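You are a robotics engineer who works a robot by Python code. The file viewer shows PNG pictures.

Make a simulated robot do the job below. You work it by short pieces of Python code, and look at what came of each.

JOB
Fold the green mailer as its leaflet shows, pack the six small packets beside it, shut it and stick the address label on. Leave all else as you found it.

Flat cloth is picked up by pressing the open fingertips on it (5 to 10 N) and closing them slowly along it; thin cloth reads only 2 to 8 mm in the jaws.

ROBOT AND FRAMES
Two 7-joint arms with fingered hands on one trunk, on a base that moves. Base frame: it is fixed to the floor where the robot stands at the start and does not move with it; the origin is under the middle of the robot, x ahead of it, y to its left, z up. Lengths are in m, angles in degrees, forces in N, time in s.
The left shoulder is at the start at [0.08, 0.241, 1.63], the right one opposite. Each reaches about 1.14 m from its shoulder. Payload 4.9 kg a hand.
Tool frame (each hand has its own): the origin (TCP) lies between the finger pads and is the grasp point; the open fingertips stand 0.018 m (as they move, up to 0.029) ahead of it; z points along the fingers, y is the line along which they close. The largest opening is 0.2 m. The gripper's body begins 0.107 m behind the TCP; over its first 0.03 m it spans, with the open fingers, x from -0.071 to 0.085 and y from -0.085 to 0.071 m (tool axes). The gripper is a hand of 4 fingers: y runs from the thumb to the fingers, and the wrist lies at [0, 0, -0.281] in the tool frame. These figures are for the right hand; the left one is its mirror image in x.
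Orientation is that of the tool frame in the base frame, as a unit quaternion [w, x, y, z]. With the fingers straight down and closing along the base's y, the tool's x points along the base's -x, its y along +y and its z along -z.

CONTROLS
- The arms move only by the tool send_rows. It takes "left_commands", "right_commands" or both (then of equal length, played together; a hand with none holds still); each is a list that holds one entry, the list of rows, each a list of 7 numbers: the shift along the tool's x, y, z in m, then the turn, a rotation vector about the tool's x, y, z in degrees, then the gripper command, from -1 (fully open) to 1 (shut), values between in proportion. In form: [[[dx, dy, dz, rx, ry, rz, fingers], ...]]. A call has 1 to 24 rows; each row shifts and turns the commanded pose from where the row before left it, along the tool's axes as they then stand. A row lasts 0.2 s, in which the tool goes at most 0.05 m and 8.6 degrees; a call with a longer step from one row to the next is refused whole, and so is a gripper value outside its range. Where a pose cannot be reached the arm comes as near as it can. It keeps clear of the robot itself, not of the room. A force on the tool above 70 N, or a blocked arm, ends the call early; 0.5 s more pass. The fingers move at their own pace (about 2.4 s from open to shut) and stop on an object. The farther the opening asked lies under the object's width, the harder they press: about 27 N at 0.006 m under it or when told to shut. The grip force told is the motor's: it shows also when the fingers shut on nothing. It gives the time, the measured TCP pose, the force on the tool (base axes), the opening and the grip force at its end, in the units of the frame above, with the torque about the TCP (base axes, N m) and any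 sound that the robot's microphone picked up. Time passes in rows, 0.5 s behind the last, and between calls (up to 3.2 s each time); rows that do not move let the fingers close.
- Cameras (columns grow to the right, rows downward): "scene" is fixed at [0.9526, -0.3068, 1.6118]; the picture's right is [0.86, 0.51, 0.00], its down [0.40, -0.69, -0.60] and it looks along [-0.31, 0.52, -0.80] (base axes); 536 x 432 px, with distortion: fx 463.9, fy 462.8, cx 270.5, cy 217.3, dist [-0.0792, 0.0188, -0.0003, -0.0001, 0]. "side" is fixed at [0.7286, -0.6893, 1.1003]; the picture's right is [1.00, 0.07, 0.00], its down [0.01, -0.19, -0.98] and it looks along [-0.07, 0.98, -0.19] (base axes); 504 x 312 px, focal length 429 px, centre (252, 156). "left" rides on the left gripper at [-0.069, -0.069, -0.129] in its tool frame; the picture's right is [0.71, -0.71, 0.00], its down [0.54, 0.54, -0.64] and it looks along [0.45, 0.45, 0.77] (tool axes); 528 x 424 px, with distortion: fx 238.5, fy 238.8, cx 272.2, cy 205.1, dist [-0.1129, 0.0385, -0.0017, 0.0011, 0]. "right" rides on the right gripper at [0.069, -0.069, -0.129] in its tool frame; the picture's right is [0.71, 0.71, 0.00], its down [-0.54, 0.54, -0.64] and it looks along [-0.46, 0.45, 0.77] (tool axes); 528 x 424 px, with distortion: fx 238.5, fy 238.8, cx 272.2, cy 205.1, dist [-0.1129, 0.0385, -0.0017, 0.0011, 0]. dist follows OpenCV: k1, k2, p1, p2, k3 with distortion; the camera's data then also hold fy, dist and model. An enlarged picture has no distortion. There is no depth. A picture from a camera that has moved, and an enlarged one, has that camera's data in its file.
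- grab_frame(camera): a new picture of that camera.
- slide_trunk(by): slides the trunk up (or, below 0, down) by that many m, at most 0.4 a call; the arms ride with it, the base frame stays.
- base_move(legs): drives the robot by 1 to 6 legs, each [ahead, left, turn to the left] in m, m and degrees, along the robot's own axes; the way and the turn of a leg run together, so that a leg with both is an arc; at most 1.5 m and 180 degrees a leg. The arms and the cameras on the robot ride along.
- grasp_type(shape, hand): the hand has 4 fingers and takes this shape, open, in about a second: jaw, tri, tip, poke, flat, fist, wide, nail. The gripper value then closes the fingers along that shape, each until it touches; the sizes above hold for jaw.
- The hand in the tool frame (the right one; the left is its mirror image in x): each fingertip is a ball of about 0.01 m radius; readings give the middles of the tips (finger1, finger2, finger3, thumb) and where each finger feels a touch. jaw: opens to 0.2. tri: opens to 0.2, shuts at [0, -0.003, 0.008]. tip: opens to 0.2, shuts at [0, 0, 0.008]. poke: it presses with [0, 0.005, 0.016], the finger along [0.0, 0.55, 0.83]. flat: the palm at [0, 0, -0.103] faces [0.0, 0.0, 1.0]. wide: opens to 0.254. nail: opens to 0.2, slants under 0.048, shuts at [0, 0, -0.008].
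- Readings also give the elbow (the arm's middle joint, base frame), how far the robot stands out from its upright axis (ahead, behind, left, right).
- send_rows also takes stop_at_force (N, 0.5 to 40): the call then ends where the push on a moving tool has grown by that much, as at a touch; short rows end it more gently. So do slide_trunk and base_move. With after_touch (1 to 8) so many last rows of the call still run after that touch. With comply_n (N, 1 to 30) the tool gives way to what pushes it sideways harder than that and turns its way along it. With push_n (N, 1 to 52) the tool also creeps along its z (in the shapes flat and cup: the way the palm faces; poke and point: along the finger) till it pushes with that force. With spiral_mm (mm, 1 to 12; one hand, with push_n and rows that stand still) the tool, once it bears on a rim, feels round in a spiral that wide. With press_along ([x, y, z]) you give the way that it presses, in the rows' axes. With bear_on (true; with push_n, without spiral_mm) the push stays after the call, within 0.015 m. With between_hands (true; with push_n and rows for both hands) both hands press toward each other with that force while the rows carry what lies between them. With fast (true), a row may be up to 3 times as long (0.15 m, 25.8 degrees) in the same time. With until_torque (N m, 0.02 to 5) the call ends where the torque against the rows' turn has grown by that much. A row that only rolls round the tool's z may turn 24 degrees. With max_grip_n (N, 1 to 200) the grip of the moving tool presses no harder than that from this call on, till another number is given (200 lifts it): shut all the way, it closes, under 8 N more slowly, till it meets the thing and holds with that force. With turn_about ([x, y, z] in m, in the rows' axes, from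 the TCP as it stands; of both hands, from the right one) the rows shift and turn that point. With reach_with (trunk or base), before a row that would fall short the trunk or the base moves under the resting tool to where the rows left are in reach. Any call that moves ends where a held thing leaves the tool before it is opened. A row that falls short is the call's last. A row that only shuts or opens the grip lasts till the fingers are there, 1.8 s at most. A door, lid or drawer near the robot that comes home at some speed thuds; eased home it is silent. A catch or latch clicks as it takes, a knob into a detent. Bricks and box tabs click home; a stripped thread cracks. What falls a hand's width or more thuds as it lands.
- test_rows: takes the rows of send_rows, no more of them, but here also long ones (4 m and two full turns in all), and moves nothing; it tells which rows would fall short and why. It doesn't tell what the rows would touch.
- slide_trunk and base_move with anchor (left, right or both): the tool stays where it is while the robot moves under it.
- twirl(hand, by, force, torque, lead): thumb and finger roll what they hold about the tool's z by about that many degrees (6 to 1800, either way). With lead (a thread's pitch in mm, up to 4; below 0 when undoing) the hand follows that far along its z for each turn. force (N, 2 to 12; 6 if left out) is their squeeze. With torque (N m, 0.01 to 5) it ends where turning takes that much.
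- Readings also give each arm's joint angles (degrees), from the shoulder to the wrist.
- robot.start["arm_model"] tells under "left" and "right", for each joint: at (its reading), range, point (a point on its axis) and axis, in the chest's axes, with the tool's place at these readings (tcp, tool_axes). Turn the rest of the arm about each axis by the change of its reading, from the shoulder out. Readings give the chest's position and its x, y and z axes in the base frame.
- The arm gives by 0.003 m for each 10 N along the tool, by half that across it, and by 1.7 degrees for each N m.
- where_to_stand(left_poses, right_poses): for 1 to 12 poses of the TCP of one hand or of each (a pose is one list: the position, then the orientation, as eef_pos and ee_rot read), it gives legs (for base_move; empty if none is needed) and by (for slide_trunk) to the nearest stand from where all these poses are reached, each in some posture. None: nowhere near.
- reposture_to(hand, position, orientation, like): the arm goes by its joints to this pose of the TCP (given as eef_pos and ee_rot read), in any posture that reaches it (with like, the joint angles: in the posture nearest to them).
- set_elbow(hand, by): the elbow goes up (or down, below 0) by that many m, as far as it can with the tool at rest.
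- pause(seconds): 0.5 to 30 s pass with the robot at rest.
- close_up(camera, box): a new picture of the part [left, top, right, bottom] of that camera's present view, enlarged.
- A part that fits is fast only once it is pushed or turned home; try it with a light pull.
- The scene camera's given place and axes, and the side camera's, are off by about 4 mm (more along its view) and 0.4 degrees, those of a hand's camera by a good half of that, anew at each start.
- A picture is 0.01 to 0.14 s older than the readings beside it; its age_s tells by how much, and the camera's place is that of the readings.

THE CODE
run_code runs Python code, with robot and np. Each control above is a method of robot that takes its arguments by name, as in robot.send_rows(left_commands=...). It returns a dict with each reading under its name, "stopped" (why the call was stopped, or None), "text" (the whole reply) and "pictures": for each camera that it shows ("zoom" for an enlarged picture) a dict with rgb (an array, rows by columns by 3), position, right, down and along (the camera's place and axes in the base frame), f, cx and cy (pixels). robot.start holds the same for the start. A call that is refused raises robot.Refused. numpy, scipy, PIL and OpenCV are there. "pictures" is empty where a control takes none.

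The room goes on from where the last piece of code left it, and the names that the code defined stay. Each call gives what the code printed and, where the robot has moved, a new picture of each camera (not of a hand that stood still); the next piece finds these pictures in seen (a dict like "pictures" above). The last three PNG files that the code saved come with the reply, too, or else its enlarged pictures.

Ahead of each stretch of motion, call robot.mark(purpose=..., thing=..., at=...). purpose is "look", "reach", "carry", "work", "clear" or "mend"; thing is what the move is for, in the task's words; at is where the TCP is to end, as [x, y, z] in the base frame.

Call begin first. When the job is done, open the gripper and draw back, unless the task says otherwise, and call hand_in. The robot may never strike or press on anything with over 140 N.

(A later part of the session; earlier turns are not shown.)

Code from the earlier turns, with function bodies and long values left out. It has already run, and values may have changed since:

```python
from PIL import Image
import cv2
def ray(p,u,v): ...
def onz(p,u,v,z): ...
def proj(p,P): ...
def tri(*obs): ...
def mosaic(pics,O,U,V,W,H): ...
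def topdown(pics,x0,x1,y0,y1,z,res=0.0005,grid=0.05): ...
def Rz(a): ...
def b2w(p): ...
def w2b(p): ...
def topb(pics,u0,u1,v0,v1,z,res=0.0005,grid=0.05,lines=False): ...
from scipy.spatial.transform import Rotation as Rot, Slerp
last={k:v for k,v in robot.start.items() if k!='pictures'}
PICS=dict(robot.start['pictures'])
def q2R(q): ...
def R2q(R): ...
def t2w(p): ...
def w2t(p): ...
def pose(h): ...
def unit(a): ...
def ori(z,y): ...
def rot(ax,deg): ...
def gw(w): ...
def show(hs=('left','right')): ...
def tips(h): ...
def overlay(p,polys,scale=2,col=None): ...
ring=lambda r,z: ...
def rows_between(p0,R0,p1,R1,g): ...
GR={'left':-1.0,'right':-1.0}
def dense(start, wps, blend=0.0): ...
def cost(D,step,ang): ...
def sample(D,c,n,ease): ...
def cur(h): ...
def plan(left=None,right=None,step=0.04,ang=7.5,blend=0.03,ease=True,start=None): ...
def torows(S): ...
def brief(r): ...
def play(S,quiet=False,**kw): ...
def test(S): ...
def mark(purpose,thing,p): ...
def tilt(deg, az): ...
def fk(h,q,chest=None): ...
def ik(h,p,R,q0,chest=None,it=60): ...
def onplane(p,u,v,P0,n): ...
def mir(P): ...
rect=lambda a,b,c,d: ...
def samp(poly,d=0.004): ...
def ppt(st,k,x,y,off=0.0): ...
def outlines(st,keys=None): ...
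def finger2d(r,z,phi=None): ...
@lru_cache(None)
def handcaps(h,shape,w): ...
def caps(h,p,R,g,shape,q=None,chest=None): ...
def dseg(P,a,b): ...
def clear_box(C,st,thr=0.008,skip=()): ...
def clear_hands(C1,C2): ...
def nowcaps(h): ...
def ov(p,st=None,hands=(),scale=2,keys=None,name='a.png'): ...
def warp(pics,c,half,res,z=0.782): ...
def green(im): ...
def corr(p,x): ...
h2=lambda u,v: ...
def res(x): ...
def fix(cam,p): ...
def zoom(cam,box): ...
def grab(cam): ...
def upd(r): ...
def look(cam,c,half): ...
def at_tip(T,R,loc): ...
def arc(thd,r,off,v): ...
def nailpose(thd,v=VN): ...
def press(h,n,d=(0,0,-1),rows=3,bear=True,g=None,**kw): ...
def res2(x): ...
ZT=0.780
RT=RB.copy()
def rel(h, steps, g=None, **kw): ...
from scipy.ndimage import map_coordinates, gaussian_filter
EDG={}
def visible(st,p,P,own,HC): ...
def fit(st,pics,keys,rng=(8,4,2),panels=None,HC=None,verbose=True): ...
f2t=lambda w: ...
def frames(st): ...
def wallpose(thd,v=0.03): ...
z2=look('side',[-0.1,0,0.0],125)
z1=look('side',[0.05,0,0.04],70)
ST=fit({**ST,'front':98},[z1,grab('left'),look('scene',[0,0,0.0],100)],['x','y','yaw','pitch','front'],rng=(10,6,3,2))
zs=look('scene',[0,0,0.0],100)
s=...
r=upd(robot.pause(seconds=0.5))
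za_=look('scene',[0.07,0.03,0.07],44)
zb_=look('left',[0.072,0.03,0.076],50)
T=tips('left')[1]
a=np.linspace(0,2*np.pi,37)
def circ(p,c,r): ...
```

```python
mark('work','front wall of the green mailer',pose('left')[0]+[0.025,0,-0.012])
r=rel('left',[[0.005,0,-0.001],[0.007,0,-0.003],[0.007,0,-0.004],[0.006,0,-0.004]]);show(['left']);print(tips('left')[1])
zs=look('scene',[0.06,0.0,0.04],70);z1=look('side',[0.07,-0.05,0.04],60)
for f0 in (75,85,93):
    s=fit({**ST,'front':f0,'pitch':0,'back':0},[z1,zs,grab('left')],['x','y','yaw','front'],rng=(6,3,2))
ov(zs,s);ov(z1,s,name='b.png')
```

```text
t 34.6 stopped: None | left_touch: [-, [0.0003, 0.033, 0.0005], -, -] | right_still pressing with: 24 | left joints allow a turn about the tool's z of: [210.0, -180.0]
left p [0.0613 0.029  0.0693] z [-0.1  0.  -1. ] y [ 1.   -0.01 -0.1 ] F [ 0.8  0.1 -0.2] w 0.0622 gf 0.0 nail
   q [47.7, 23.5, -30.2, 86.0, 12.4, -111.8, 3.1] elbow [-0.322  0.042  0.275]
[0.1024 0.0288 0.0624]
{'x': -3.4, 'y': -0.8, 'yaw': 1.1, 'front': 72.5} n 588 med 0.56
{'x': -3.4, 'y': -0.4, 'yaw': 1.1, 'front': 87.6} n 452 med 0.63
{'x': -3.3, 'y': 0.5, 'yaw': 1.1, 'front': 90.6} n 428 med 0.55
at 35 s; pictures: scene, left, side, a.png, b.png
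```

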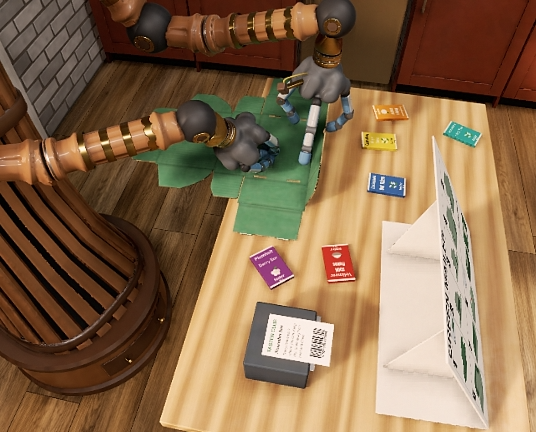

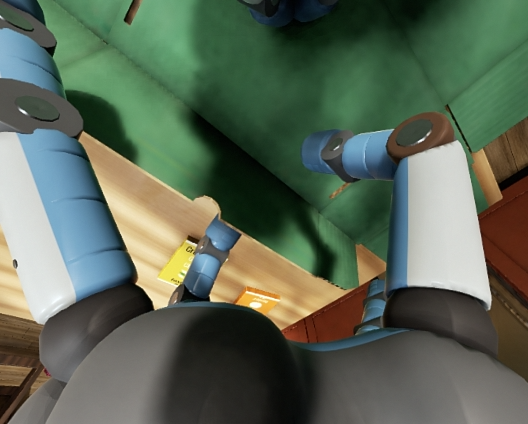

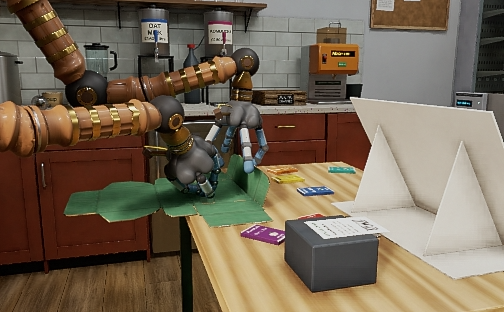

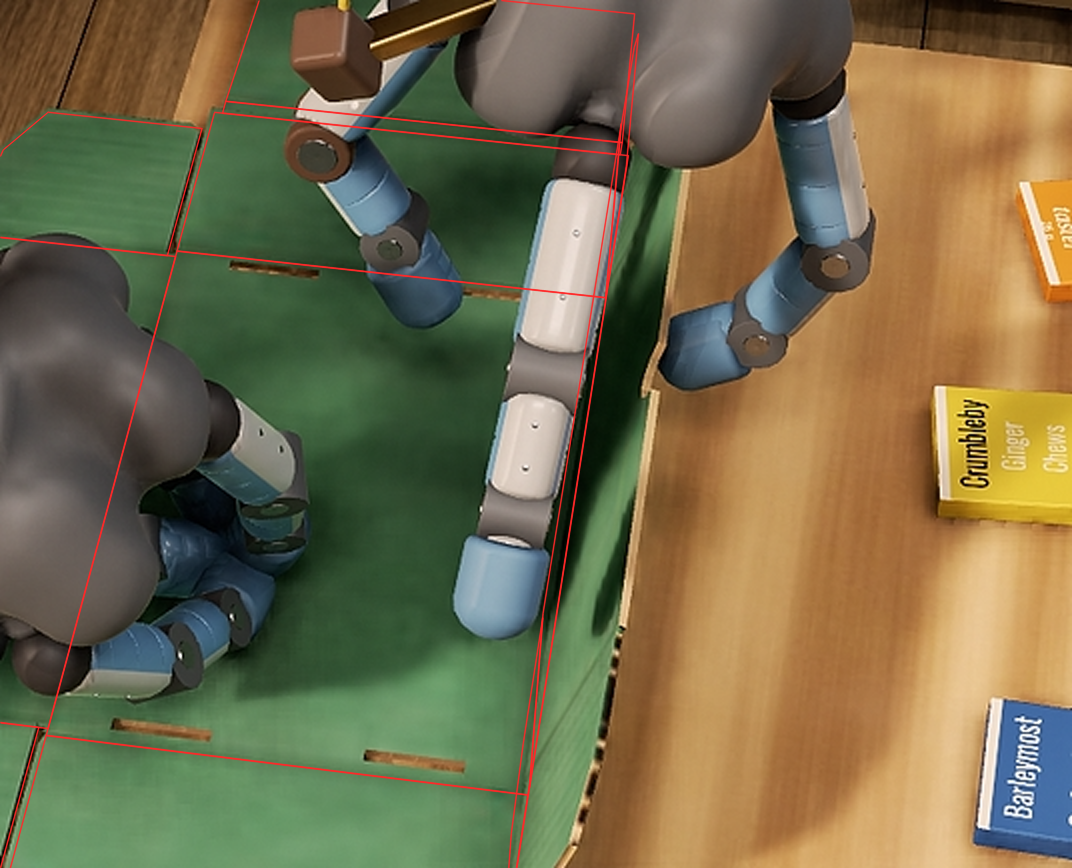

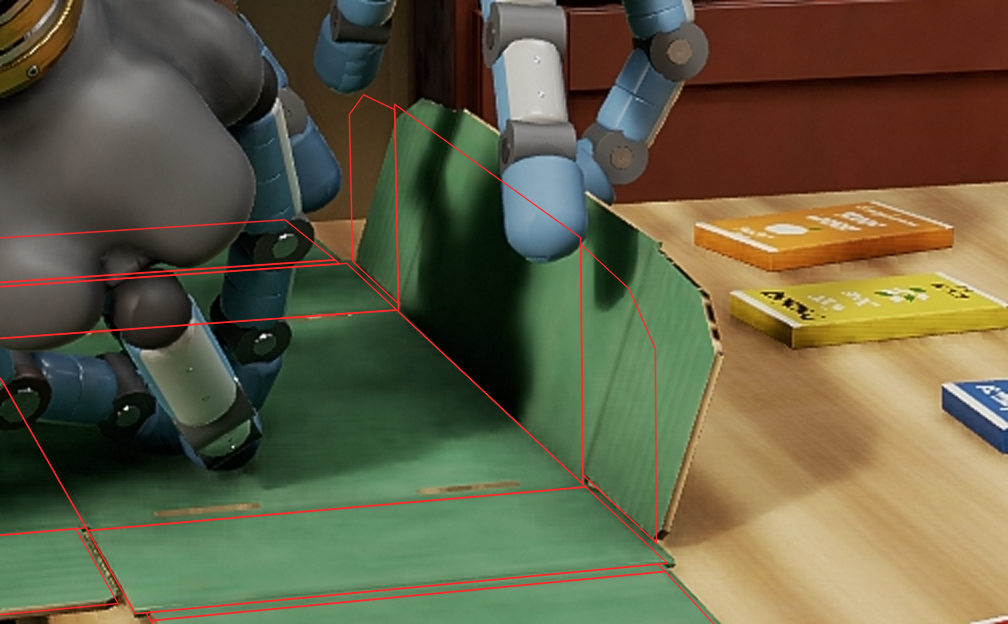

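```python
ST=fit({**ST,'front':72.5,'pitch':0,'back':0},[z1,zs,PICS['left']],['x','y','yaw','front'],rng=(4,2))
r=upd(robot.send_rows(left_commands=[[[0,0,0,0,0,0,GR['left']]]*3]));brief(r)
CH=nowcaps('right')
for f in(120,130,135,140):print(f,{k:v for k,v in clear_box(CH,{**ST,'front':f},0.02).items() if 'front' in k or 'eF' in k})
def facept(st,k,x,y,off=-0.0115): return ppt(st,k,x,y,off)
best=[]
for v in(0.03,0.055):
  for yaw in(0,15,30):
    for lean in(0,10,18):
      for tl in(0,10):
        R=rot([-1,0,0],lean)@rot([0,0,1],yaw)@ori(tilt(tl,0),[1,0,0]);s={**ST,'front':135}
        p=at_tip(facept(s,'front',0.077+0.062,v),R,[0,0.041,0.002]);C=caps('left',p,R,gw(0.062),'nail')
        cb={k:d for k,d in clear_box(C,s,0.03).items() if not k.startswith('f2')}
        best.append((min(clear_hands(C,CH)[0],min(cb.values(),default=30)),v,yaw,lean,tl,clear_hands(C,CH),min(cb,key=cb.get) if cb else ''))
for b in sorted(best,reverse=True)[:10]:print(b)
```

```text
{'x': -3.4, 'y': -0.7, 'yaw': 1.1, 'front': 72.5} n 590 med 0.52
t 35.3 stopped: None | left_mean force: [1.49, 0.39, -0.23] | left_touch: [-, [0.0, 0.0334, 0.0002], -, -] | right_mean force: [-5.2, -2.32, 23.37] | right_still pressing with: 24 | left joints allow a turn about the tool's z of: [210.0, -180.0]
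120 {}
130 {}
135 {}
140 {'f2m:front': 9}
(28, 0.055, 15, 10, 10, (28, 'f1d/f2p'), '')
(22, 0.055, 30, 10, 10, (22, 'thm/f1p'), '')
(16, 0.055, 30, 0, 10, (16, 'thm/f1p'), '')
(16, 0.03, 15, 10, 10, (16, 'thm/f1p'), '')
(14, 0.055, 30, 10, 0, (14, 'thm/f1p'), '')
(9, 0.055, 30, 18, 10, (28, 'thm/f1p'), 'f3d:sL')
(9, 0.055, 30, 18, 0, (18, 'thm/f1p'), 'f3d:eBL')
(9, 0.055, 15, 18, 10, (35, 'f1d/f2p'), 'f3d:sL')
(9, 0.055, 15, 18, 0, (29, 'f1d/f2p'), 'f3d:sL')
(9, 0.055, 15, 10, 0, (23, 'f1d/f2p'), 'f1d:front')
at 35 s; pictures: scene, side
```

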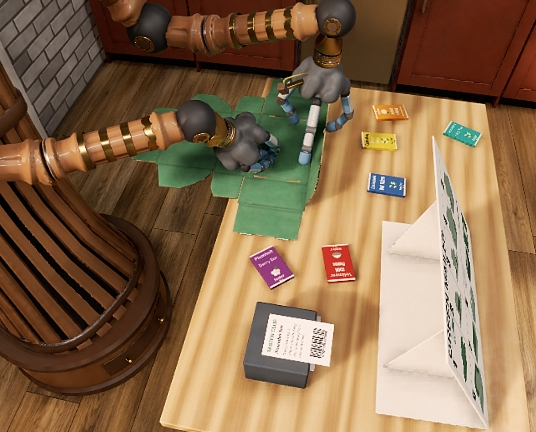

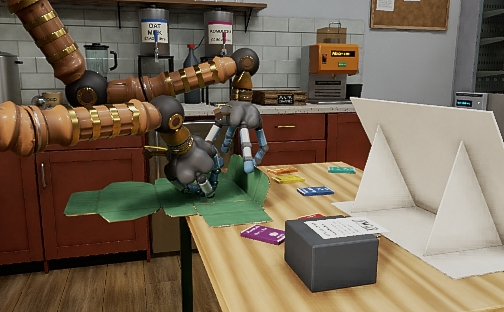

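```python
def wp2(thd):
    f=np.clip((thd-75)/50,0,1)
    R=rot([-1,0,0],10*f)@rot([0,0,1],15*f)@ori(tilt(6+4*f,0),[1,0,0])
    return at_tip(facept({**ST,'front':thd},'front',0.077+0.062,0.03+0.025*f),R,[0,0.041,0.002]),R,GR['left']
for t in(80,95,110,125,140):
    p,R,g=wp2(t);C=caps('left',p,R,g,'nail');print(t,clear_hands(C,CH),{k:d for k,d in clear_box(C,{**ST,'front':t},0.006).items() if not k.startswith('f2')})
def meanF(h,r=None):
    r=r or upd(robot.pause(seconds=0.5));return RT.T@np.array(r[h+'_mean force'])
mark('work','front wall of the green mailer',wp2(140)[0])
r=play(plan(left=[wp2(t) for t in(80,90,100,110,120,130,140)],step=0.012,blend=0.004));show()
print(meanF('left'),tips('left')[1])
zs=look('scene',[0.04,0.0,0.04],70);z1=look('side',[0.05,-0.05,0.04],60)
def scan(st,pics,key,vals,panels,keys=None):
    out=[]
    HC=nowcaps('left')+nowcaps('right')
    IM=[gaussian_filter(green(p['rgb']),0.8) for p in pics];GM=[np.hypot(*np.gradient(G))+0.5*np.hypot(*np.gradient(gaussian_filter(np.log(p['rgb'].mean(2)+15.),0.8))) for G,p in zip(IM,pics)]
    for v in vals:
        s={**st,key:v};F=frames(s);tot=0;n=0
        for p,G,M in zip(pics,IM,GM):
            H,W=G.shape;Md=cv2.dilate((M*(cv2.dilate(G,np.ones((7,7)))>0.6)).astype(np.float32),np.ones((3,3)))
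            for k in panels:
                P=EDG[k][0]@F[k][0].T+F[k][1];dep=(t2w(P)-p['position'])@p['along'];uv=proj(p,t2w(P));ok=(dep>0.03)&(uv[:,0]>1)&(uv[:,0]<W-2)&(uv[:,1]>1)&(uv[:,1]<H-2)&(np.linalg.norm(t2w(P)-p['position'],axis=1)<1.9*dep)
                if ok.any(): ok[ok]=visible(s,p,P[ok],k,HC)
                tot+=np.minimum(Md[uv[ok,1].round().astype(int),uv[ok,0].round().astype(int)],0.2).sum();n+=ok.sum()
        out.append(tot/(n+15))
    out=np.array(out);i=out.argmax();print(key,'best',vals[i],'score',out[i].round(3),'median',np.median(out).round(3));return {**st,key:float(vals[i])}
s=scan(ST,[zs,z1,grab('left')],'front',np.arange(110,150,2),['front','eFL','eFR'])
s=fit(s,[z1,zs,PICS['left']],['x','y','yaw','front'],rng=(4,2));ov(z1,s)
```

```text
80 (52, 'f1m/f2p') {}
95 (48, 'f1d/f2p') {}
110 (43, 'f1d/f2p') {}
125 (39, 'f1d/f2p') {}
140 (23, 'f1d/f2p') {}
t 37.4 stopped: None | left_touch: [-, [0.0052, 0.0388, 0.0133], -, -] | right_still pressing with: 24 | left joints allow a turn about the tool's z of: [210.0, -150.0]
left p [-0.0056  0.0455  0.0631] z [-0.16 -0.21 -0.96] y [ 0.95  0.23 -0.21] F [ 8.  -0.5  3.9] w 0.0619 gf 0.1 nail
   q [65.5, 20.4, -41.3, 90.5, 27.1, -115.1, 16.2] elbow [-0.367  0.077  0.262]
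right p [-0.0399 -0.0499  0.0213] z [ 0.38  0.53 -0.76] y [0.88 0.03 0.47] F [-5.2 -0.2 23.4] w 0.0004 gf 27.1 jaw
   q [-43.3, 19.9, -7.2, 71.9, 21.4, -54.5, 15.1] elbow [-0.507 -0.41   0.262]
[ 7.6806 -1.4307  4.72  ] [0.0343 0.0538 0.0524]
front best 138 score 0.127 median 0.088
{'x': -3.5, 'y': 0.8, 'yaw': 1.2, 'front': 137.7} n 508 med 0.44
at 38 s; pictures: scene, left, side, a.png
```

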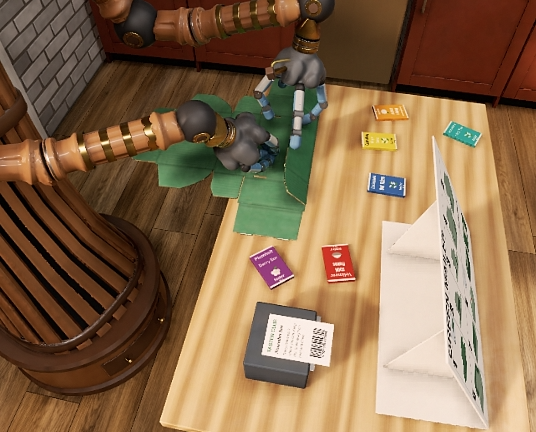

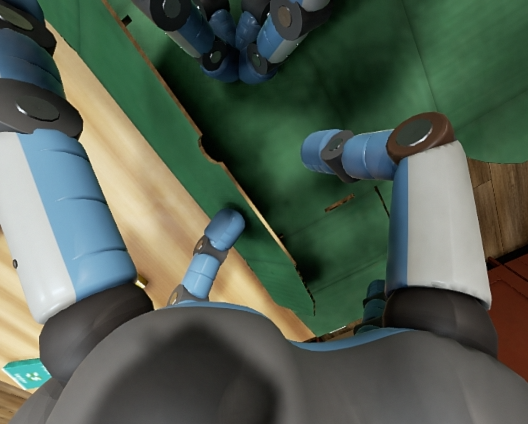

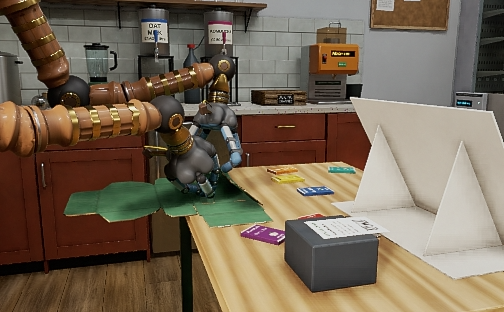

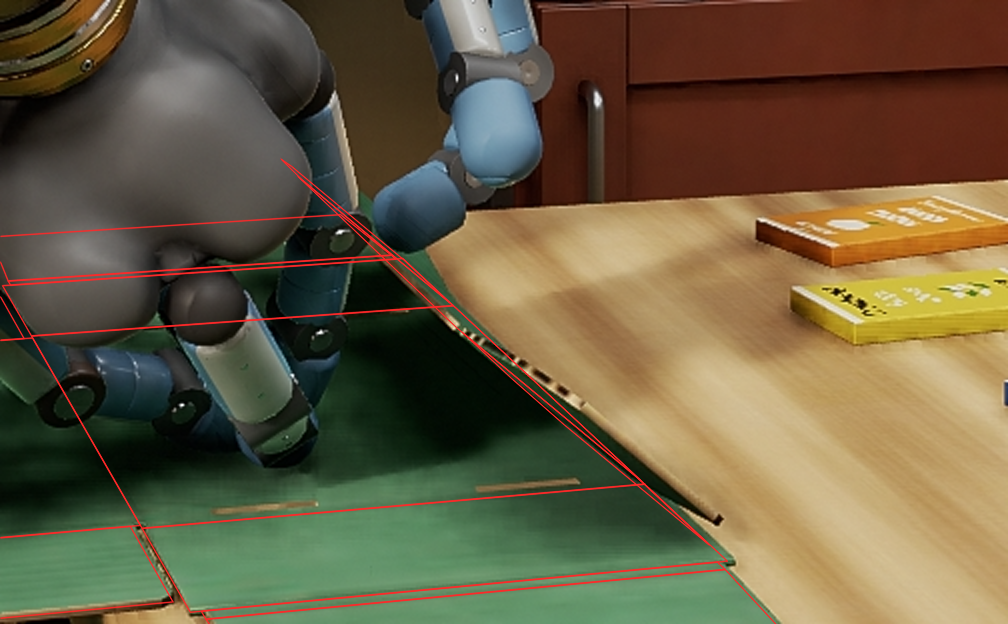

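```python
s=fit({**s,'eFR':-15,'eFL':-15},[z1,zs,PICS['left']],['x','y','yaw','front','eFL','eFR'],rng=(10,6,4,2));ov(zs,s,name='b.png')
def wp3(thd):
    R=wp2(140)[1];return at_tip(facept({**ST,'front':thd},'front',0.077+0.062,0.055),R,[0,0.041,0.002]),R,GR['left']
for t in(60,70,80,95):
    p,R,g=wp3(t);C=caps('left',p,R,g,'nail');print(t,{k:d for k,d in clear_box(C,{**ST,'front':t+10},0.006).items() if not k.startswith('f2')})
r=play(plan(left=[wp3(t) for t in(130,120,110,100)],step=0.012,blend=0.004))
print(meanF('left'),tips('left')[1])
zs=look('scene',[0.04,0.0,0.04],70);z1=look('side',[0.05,-0.05,0.04],60)
s=scan(ST,[zs,z1,grab('left')],'front',np.arange(80,130,2),['front','eFL','eFR'])
s=fit(s,[z1,zs,PICS['left']],['x','y','yaw','front','eFL','eFR'],rng=(6,4,2));ov(z1,s)
```

```text
{'x': -3.6, 'y': 0.8, 'yaw': 1.2, 'front': 140.1, 'eFL': -6.3, 'eFR': -7.5} n 496 med 0.4
60 {}
70 {}
80 {}
95 {}
t 39.3 stopped: None | left_touch: [-, [0.0028, 0.0332, 0.0055], -, -] | right_still pressing with: 24 | left joints allow a turn about the tool's z of: [210.0, -150.0]
[0.8693 0.5422 0.52  ] [0.0723 0.0556 0.0625]
front best 98 score 0.133 median 0.068
{'x': -3.0, 'y': 0.2, 'yaw': 1.0, 'front': 97.6, 'eFL': -1.4, 'eFR': -1.1} n 586 med 0.5
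at 40 s; pictures: scene, left, side, b.png, a.png
```

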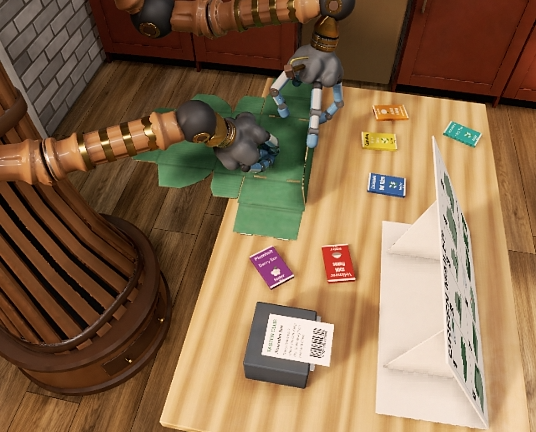

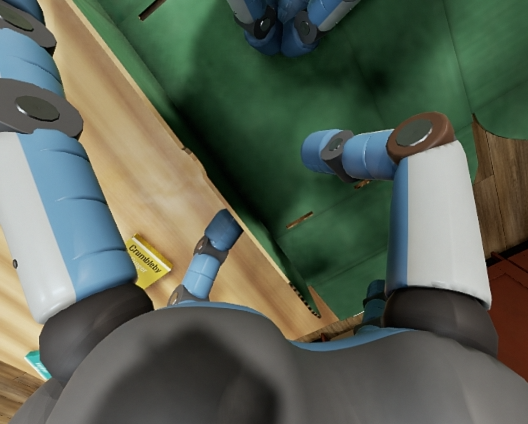

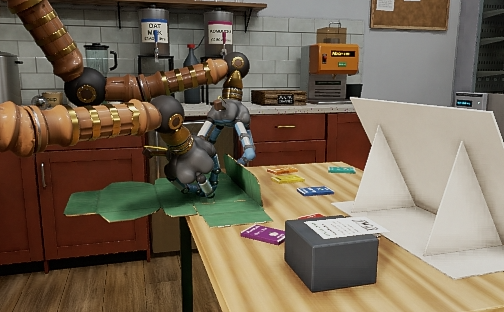

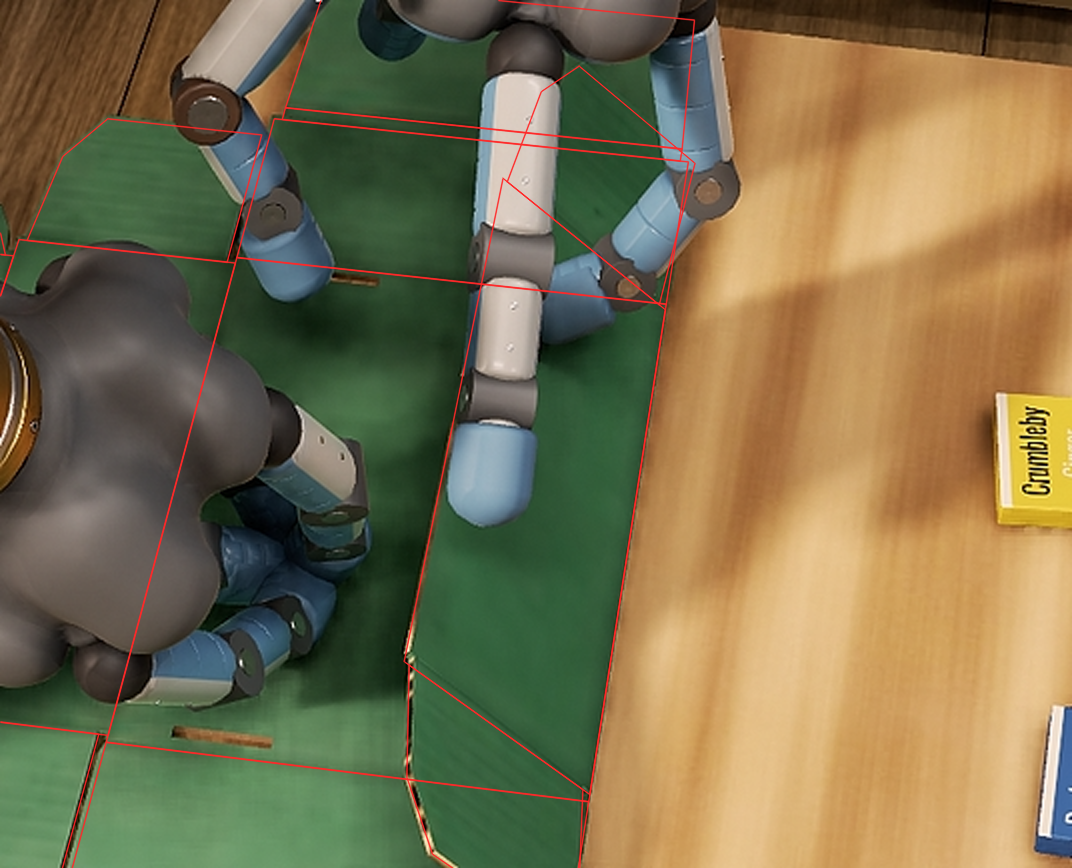

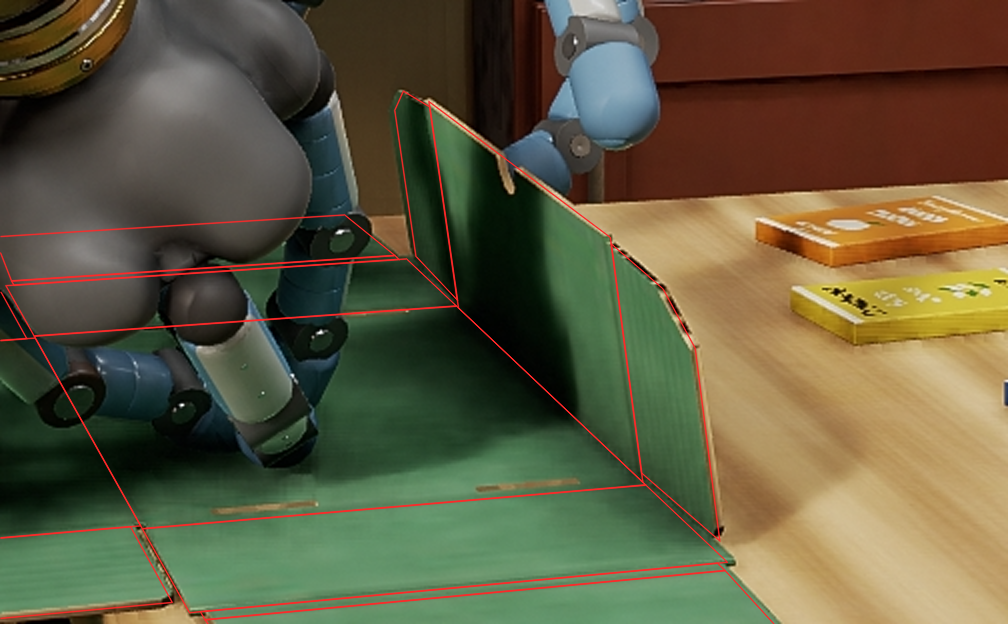

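```python
ST=s
mark('clear','front wall of the green mailer',wp3(62)[0])
r=play(plan(left=[wp3(t) for t in(90,80,70,62)],step=0.012,blend=0.004))
print(tips('left')[1],last['left_force'])
zs=look('scene',[0.04,0.0,0.04],70);z1=look('side',[0.05,-0.05,0.04],60)
s=scan(ST,[zs,z1,grab('left')],'front',np.arange(50,100,2),['front','eFL','eFR'])
s=fit(s,[z1,zs,PICS['left']],['x','y','yaw','front','eFL','eFR'],rng=(6,4,2));ov(z1,s)
```

```text
t 41.3 stopped: None | right_still pressing with: 24 | left joints allow a turn about the tool's z of: [200.0, -170.0]
[0.1106 0.0586 0.0513] [0.2, -0.2, 0.3]
front best 72 score 0.119 median 0.061
{'x': -3.6, 'y': -1.0, 'yaw': 1.1, 'front': 70.4, 'eFL': -0.8, 'eFR': -1.2} n 630 med 0.55
at 41 s; pictures: scene, left, side, a.png
```

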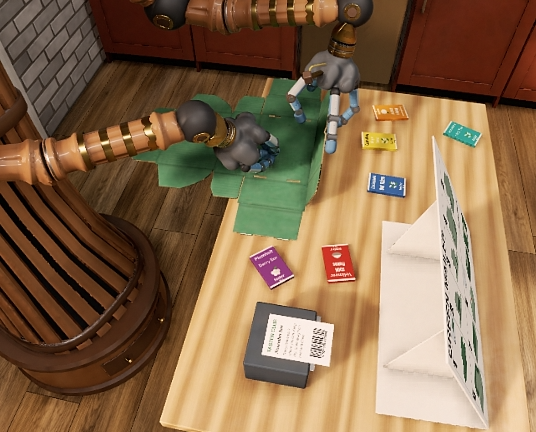

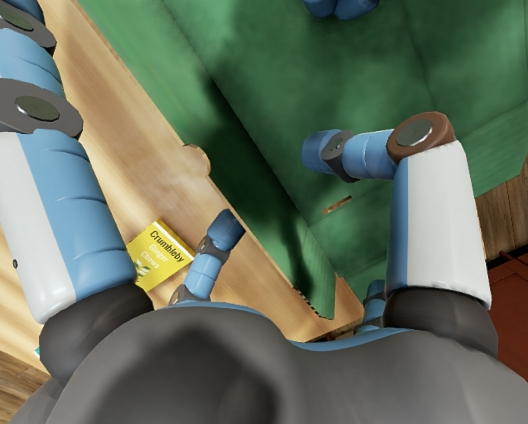

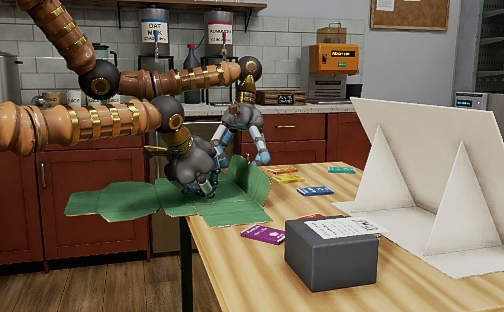

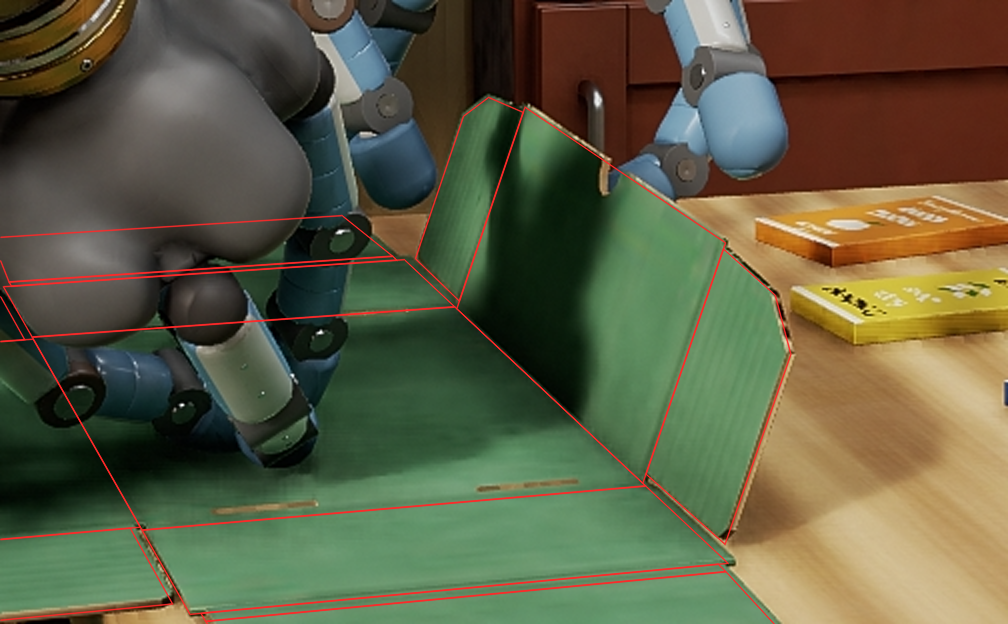

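```python
ST={**s,'eFL':0.0,'eFR':0.0}
a=np.linspace(0,2*np.pi,73)
rx,ry,rh=last['robot x, y, heading']
ring=lambda r,z:np.stack([rx+r*np.cos(a),ry+r*np.sin(a),z+0*a],1)
Image.fromarray(overlay(grab('scene'),[ring(0.25,0.3),ring(0.24,0.5),ring(0.22,0.65),ring(0.2,0.78),ring(0.16,0.95)])).save('a.png')
def chest_at(u,v,hd,z): return (np.array([u,v,z-ZT])+Rz(np.radians(hd))@np.array([0.005,0,0]),Rz(np.radians(hd)))
CHS=chest_at(-0.66,0,0,1.41)
def lidpinch(st,h='right',x=-0.262,y=0.088):
    s=-1 if h=='right' else 1
    Rp,t=frames(st)['lid'];return ppt(st,'lid',x,s*y),Rp@ori([0,-s,0],[1,0,1])
q=last['right_joint angles']
for thd in(0,30,60,90,115,137):
    s={**ST,'back':thd};p,R=lidpinch(s);q,e=ik('right',p,R,q,CHS,200);C=caps('right',p,R,gw(0.012),'jaw',q,CHS)
    print(thd,p.round(3),round(e,4),q.round(0),{k:d for k,d in clear_box(C,s,0.008).items() if not k.endswith(':lid')})
RHL=ori(tilt(25,110),[0,0,1])@rot([0,0,1],-45);pHL=np.array([0.0,0.045,0.024])
q,e=ik('left',pHL,RHL,last['left_joint angles'],CHS,200);print(q.round(0),e,RHL[:,1],clear_box(caps('left',pHL,RHL,1,'jaw',q,CHS),{**ST,'back':50},0.02))
print(last['robot x, y, heading'],w2t([rx,ry,0]),np.degrees(np.arctan2(RT[1,0],RT[0,0])))
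```

```text
0 [-0.264 -0.094  0.002] 0.0 [ -19.  -11.   32.   78.   90. -104.  -66.] {}
30 [-0.239 -0.094  0.094] 0.0001 [ -19.  -12.   31.   93.   94. -104.  -22.] {}
60 [-0.171 -0.092  0.162] 0.0 [ -19.   -3.   34.   96.   93. -106.   18.] {}
90 [-0.079 -0.09   0.186] 0.0001 [ -16.   10.   36.   86.   86. -111.   50.] {}
115 [-0.001 -0.089  0.169] 0.0 [ -11.   22.   36.   69.   76. -113.   67.] {}
137 [ 0.056 -0.088  0.128] 0.0 [  -4.   33.   34.   45.   66. -111.   76.] {}
[ 36.  20. -57.  93.  35. -86.   1.] 0.00010220655348657385 [ 0.8836 -0.3604  0.2988] {'f1d:base': 8, 'f1t:base': 7, 'f2d:base': 8, 'f2t:base': 7, 'f3m:base': 8, 'f3d:base': 0, 'f3t:base': 1, 'thm:base': 8, 'thd:base': 0, 'tht:base': 1, 'f1d:table': 9, 'f1t:table': 9, 'f2d:table': 9, 'f2t:table': 9, 'f3m:table': 9, 'f3d:table': 3, 'f3t:table': 4, 'thm:table': 9, 'thd:table': 3, 'tht:table': 4}
[-0.0004, 0.0032, -0.0] [-0.6721 -0.2355 -0.78  ] 19.38753820417586
at 41 s; pictures: a.png
```

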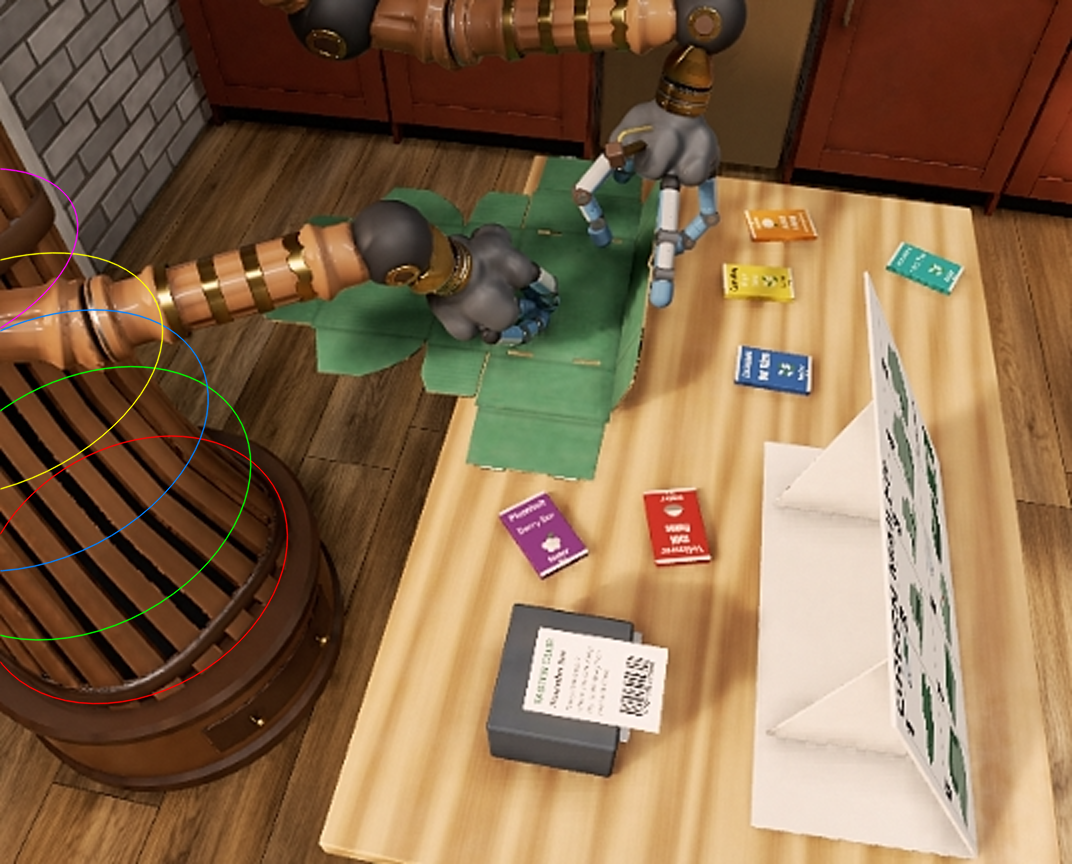

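```python
CHS=chest_at(-0.60,0,0,1.45)
q=last['right_joint angles']
for thd in(0,30,60,90,115,137):
    s={**ST,'back':thd};p,R=lidpinch(s);q,e=ik('right',p,R,q,CHS,200);print(thd,round(e,4),q.round(0),fk('right',q,CHS)[2][3].round(2))
pl,Rl=pose('left');pr,Rr=pose('right')
RHL=ori(tilt(25,110),[0,0,1])@rot([0,0,1],-45)
Lup=(np.array([0.04,0.09,0.16]),RHL,GR['left'])
Rpre=lidpinch(ST)[1]
Rmid=(np.array([-0.17,-0.17,0.10]),Slerp([0,1],Rot.from_matrix([Rr,Rpre]))(0.55).as_matrix(),gw(0.05))
S=plan(left=[(pl+[0.005,0,0.05],Rl,GR['left']),Lup],right=[(pr+[-0.01,-0.01,0.04],Rr,1.0),Rmid],step=0.03,blend=0.02)
for i in range(0,len(S['left']),2):
    CL=caps('left',*S['left'][i],'nail');CR=caps('right',*S['right'][i],'jaw');print(i,clear_hands(CL,CR),clear_box(CL,ST),clear_box(CR,ST))
test(S)
```

```text
0 0.0 [ -26.  -17.   33.   76.   94. -100.  -74.] [-0.6  -0.3   0.23]
30 0.0001 [-25. -20.  32.  92.  98. -99. -30.] [-0.62 -0.31  0.24]
60 0.0 [ -27.  -13.   37.   97.   97. -101.   12.] [-0.57 -0.29  0.23]
90 0.0 [ -26.    2.   44.   89.   89. -109.   46.] [-0.47 -0.25  0.22]
115 0.0 [ -21.   15.   45.   74.   77. -114.   64.] [-0.37 -0.22  0.25]
137 0.0001 [ -11.   26.   43.   53.   65. -113.   74.] [-0.3  -0.23  0.28]
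0 (79, 'thm/f1m') {} {'f1d:base': 8, 'f1t:base': 7, 'f2d:base': 8, 'f2t:base': 7, 'f3m:base': -1, 'f3d:base': -4, 'f3t:base': -2, 'thm:base': -1, 'thd:base': -4, 'tht:base': -2, 'thm:back': 2, 'thd:back': 3, 'f3m:table': 2, 'f3d:table': -1, 'f3t:table': 1, 'thm:table': 2, 'thd:table': -1, 'tht:table': 1}
2 (100, 'thm/f2m') {} {}
4 (116, 'f1d/f2p') {} {}
6 (135, 'f1t/f2p') {} {}
8 (162, 'f1t/f2m') {} {}
every row is in reach
left fingertips at the last pose, as now bent (base frame): [[0.54, 0.413, 0.995], [0.603, 0.544, 0.951], [0.581, 0.689, 0.91], [0.526, 0.548, 0.927]]
right fingertips at the last pose, as now bent (base frame): [[0.445, 0.245, 0.877], [0.457, 0.246, 0.876], [0.46, 0.239, 0.865], [0.448, 0.238, 0.867]]
at 41 s; pictures: scene, side
```

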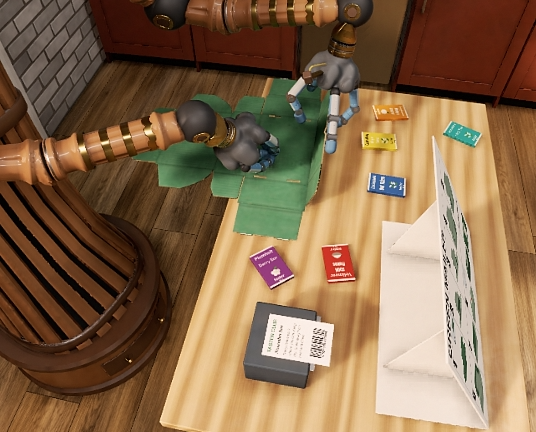

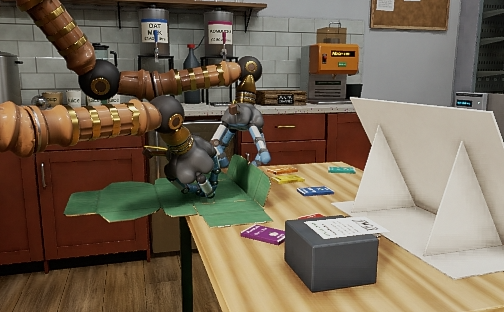

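```python
mark('clear','front wall of the green mailer',Lup[0])
r=play(S)
mark('reach','lid and back wall of the green mailer',lidpinch(ST)[0])
r=upd(robot.grasp_type(shape='jaw',hand='left'));GR['left']=-1.0;brief(r)
def leg_to(u,v,hd):
    rx,ry,rh=last['robot x, y, heading'];T=t2w([u,v,0])[:2]-[rx,ry];a=np.radians(rh)
    d=np.array([[np.cos(a),np.sin(a)],[-np.sin(a),np.cos(a)]])@T;dt=np.degrees(np.arctan2(RT[1,0],RT[0,0]))+hd-rh;t=np.radians(dt)
    if abs(t)>1e-3: d=np.linalg.solve(np.array([[np.sin(t),-(1-np.cos(t))],[1-np.cos(t),np.sin(t)]])/t,d)
    return [float(d[0]),float(d[1]),float(dt)]
lg=leg_to(-0.61,0,0);print(lg)
r=upd(robot.base_move(legs=[lg],anchor='both'));brief(r)
show();print(last['robot x, y, heading'],w2t(last['chest position']))
zs=look('scene',[-0.06,0.0,0.02],125);z1=look('side',[-0.08,-0.05,0.02],125)
ST=fit(ST,[z1,zs,grab('left'),grab('right')],['x','y','yaw','front','back','lid'],rng=(6,4,2))
```

```text
t 44.1 stopped: None | left joints allow a turn about the tool's z of: [160.0, -200.0] | right joints allow a turn about the tool's z of: [200.0, -140.0]
t 45.0 stopped: None | 
[0.021638906946679116, 0.24374807600833454, 19.38753820417586]
t 50.7 stopped: None | 
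left p [0.0408 0.0892 0.1604] z [ 0.15 -0.39 -0.91] y [ 0.88 -0.36  0.3 ] F [-0.3 -0.5  0.3] w 0.1995 gf 0.1 jaw
   q [40.5, 21.9, -55.6, 105.8, 38.1, -99.0, 3.2] elbow [-0.368  0.334  0.269]
right p [-0.169  -0.1701  0.0912] z [ 0.22  0.9  -0.38] y [0.8  0.06 0.6 ] F [-0.3 -1.1 -0.7] w 0.05 gf 0.2 jaw
   q [-9.5, -16.8, 30.0, 105.9, 75.8, -95.7, -41.4] elbow [-0.623 -0.28   0.231]
[-0.0221, 0.2418, 19.4] [-0.6077 -0.0041  0.6703]
{'x': -3.9, 'y': 1.3, 'yaw': 1.1, 'front': 69.8, 'back': -1.2, 'lid': 0.2} n 1223 med 0.5
at 51 s; pictures: scene, right, left, side, 170_zoom.png, 172_zoom.png
```

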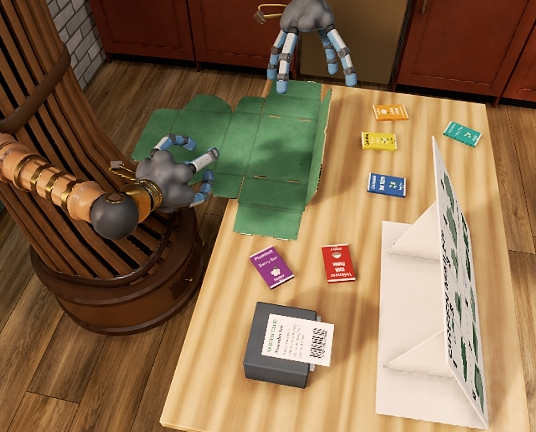

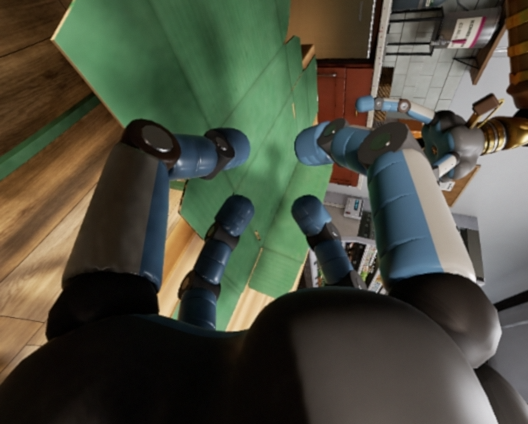

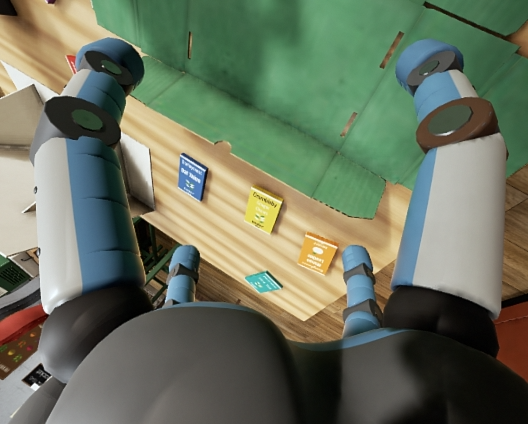

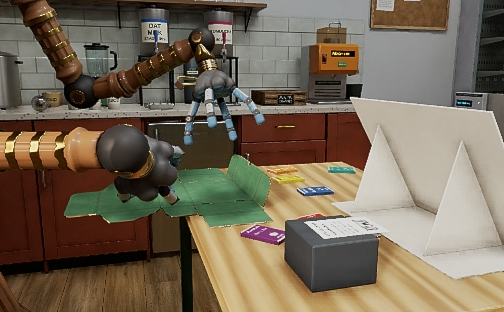

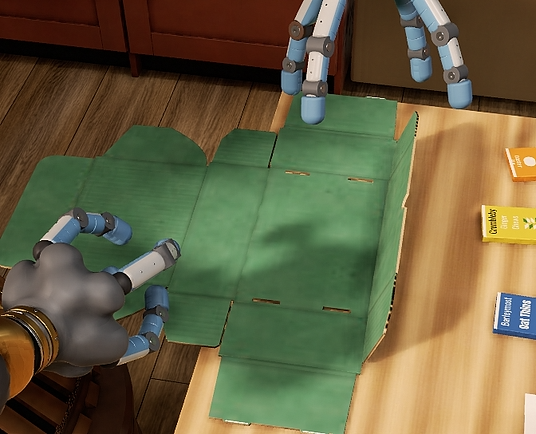

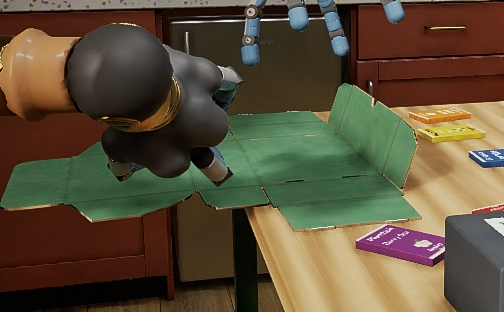

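```python
def check(S,st,shapes=('jaw','jaw'),thr=0.006,every=1,ignore=(),arms=True):
    n=len(next(iter(S.values())));q={h:last[h+'_joint angles'] for h in('left','right')}
    for i in range(0,n,every):
        s=st(i/(n-1)) if callable(st) else st;C={};msg=[]
        for h,sh in zip(('left','right'),shapes):
            if h in S:
                if arms:
                    q[h],e=ik(h,S[h][i][0],S[h][i][1],q[h],None,100)
                    if e>0.003:msg.append((h,'ik',round(e,3)))
                C[h]=caps(h,*S[h][i],sh,q[h] if arms else None)
                cb={k:d for k,d in clear_box(C[h],s,thr).items() if not any(k.endswith(':'+x) for x in ignore)}
                if cb:msg.append((h,cb))
            else:C[h]=nowcaps(h)
        ch=clear_hands(C['left'],C['right'])
        if ch[0]<15:msg.append(ch)
        if msg:print(i,*msg)
pP,RP=lidpinch(ST);print(pP)
pHL=np.array([-0.005,0.04,0.022])
S=plan(left=[(np.array([0.01,0.06,0.11]),RHL,0.2),(pHL+[0,0.005,0.03],RHL,1.0),(pHL+[0,0,0.008],RHL,1.0)],
       right=[(pP+[0.02,-0.135,0.05],RP,gw(0.055)),(pP+[0,-0.125,0.0],RP,gw(0.055)),(pP,RP,gw(0.055))],step=0.025,blend=0.02)
check(S,ST);test(S)
r=play(S)
show();print(tips('right'))
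z1=look('side',pP,70);zr=grab('right')
```

```text
[-0.2641 -0.0917 -0.002 ]
12 ('left', {'f3d:base': 6, 'thd:base': 6})
every row is in reach
left fingertips at the last pose, as now bent (base frame): [[0.523, 0.379, 0.836], [0.642, 0.478, 0.836], [0.554, 0.586, 0.77], [0.435, 0.488, 0.77]]
right fingertips at the last pose, as now bent (base frame): [[0.309, 0.275, 0.802], [0.355, 0.291, 0.803], [0.356, 0.292, 0.754], [0.31, 0.274, 0.753]]
t 54.8 stopped: None | left joints allow a turn about the tool's z of: [260.0, -180.0] | right joints allow a turn about the tool's z of: [270.0, -90.0]
left p [-0.0045  0.0414  0.0305] z [ 0.14 -0.4  -0.91] y [ 0.88 -0.36  0.3 ] F [-0.3  0.3  0.3] w 0.0059 gf 0.0 jaw
   q [43.3, 8.8, -59.5, 98.7, 27.5, -87.2, -5.6] elbow [-0.442  0.275  0.233]
right p [-0.2652 -0.0899 -0.0021] z [-0.02  1.    0.  ] y [0.7  0.02 0.72] F [ 0.9 -0.1 -0.1] w 0.0534 gf 0.1 jaw
   q [-44.8, -19.8, 40.8, 74.5, 103.3, -92.6, -75.9] elbow [-0.598 -0.349  0.238]
[[-0.2917 -0.0824  0.023 ]
 [-0.2393 -0.0822  0.0242]
 [-0.2397 -0.0808 -0.0266]
 [-0.2902 -0.0831 -0.028 ]]
at 55 s; pictures: scene, right, left, side, 179_zoom.png
```

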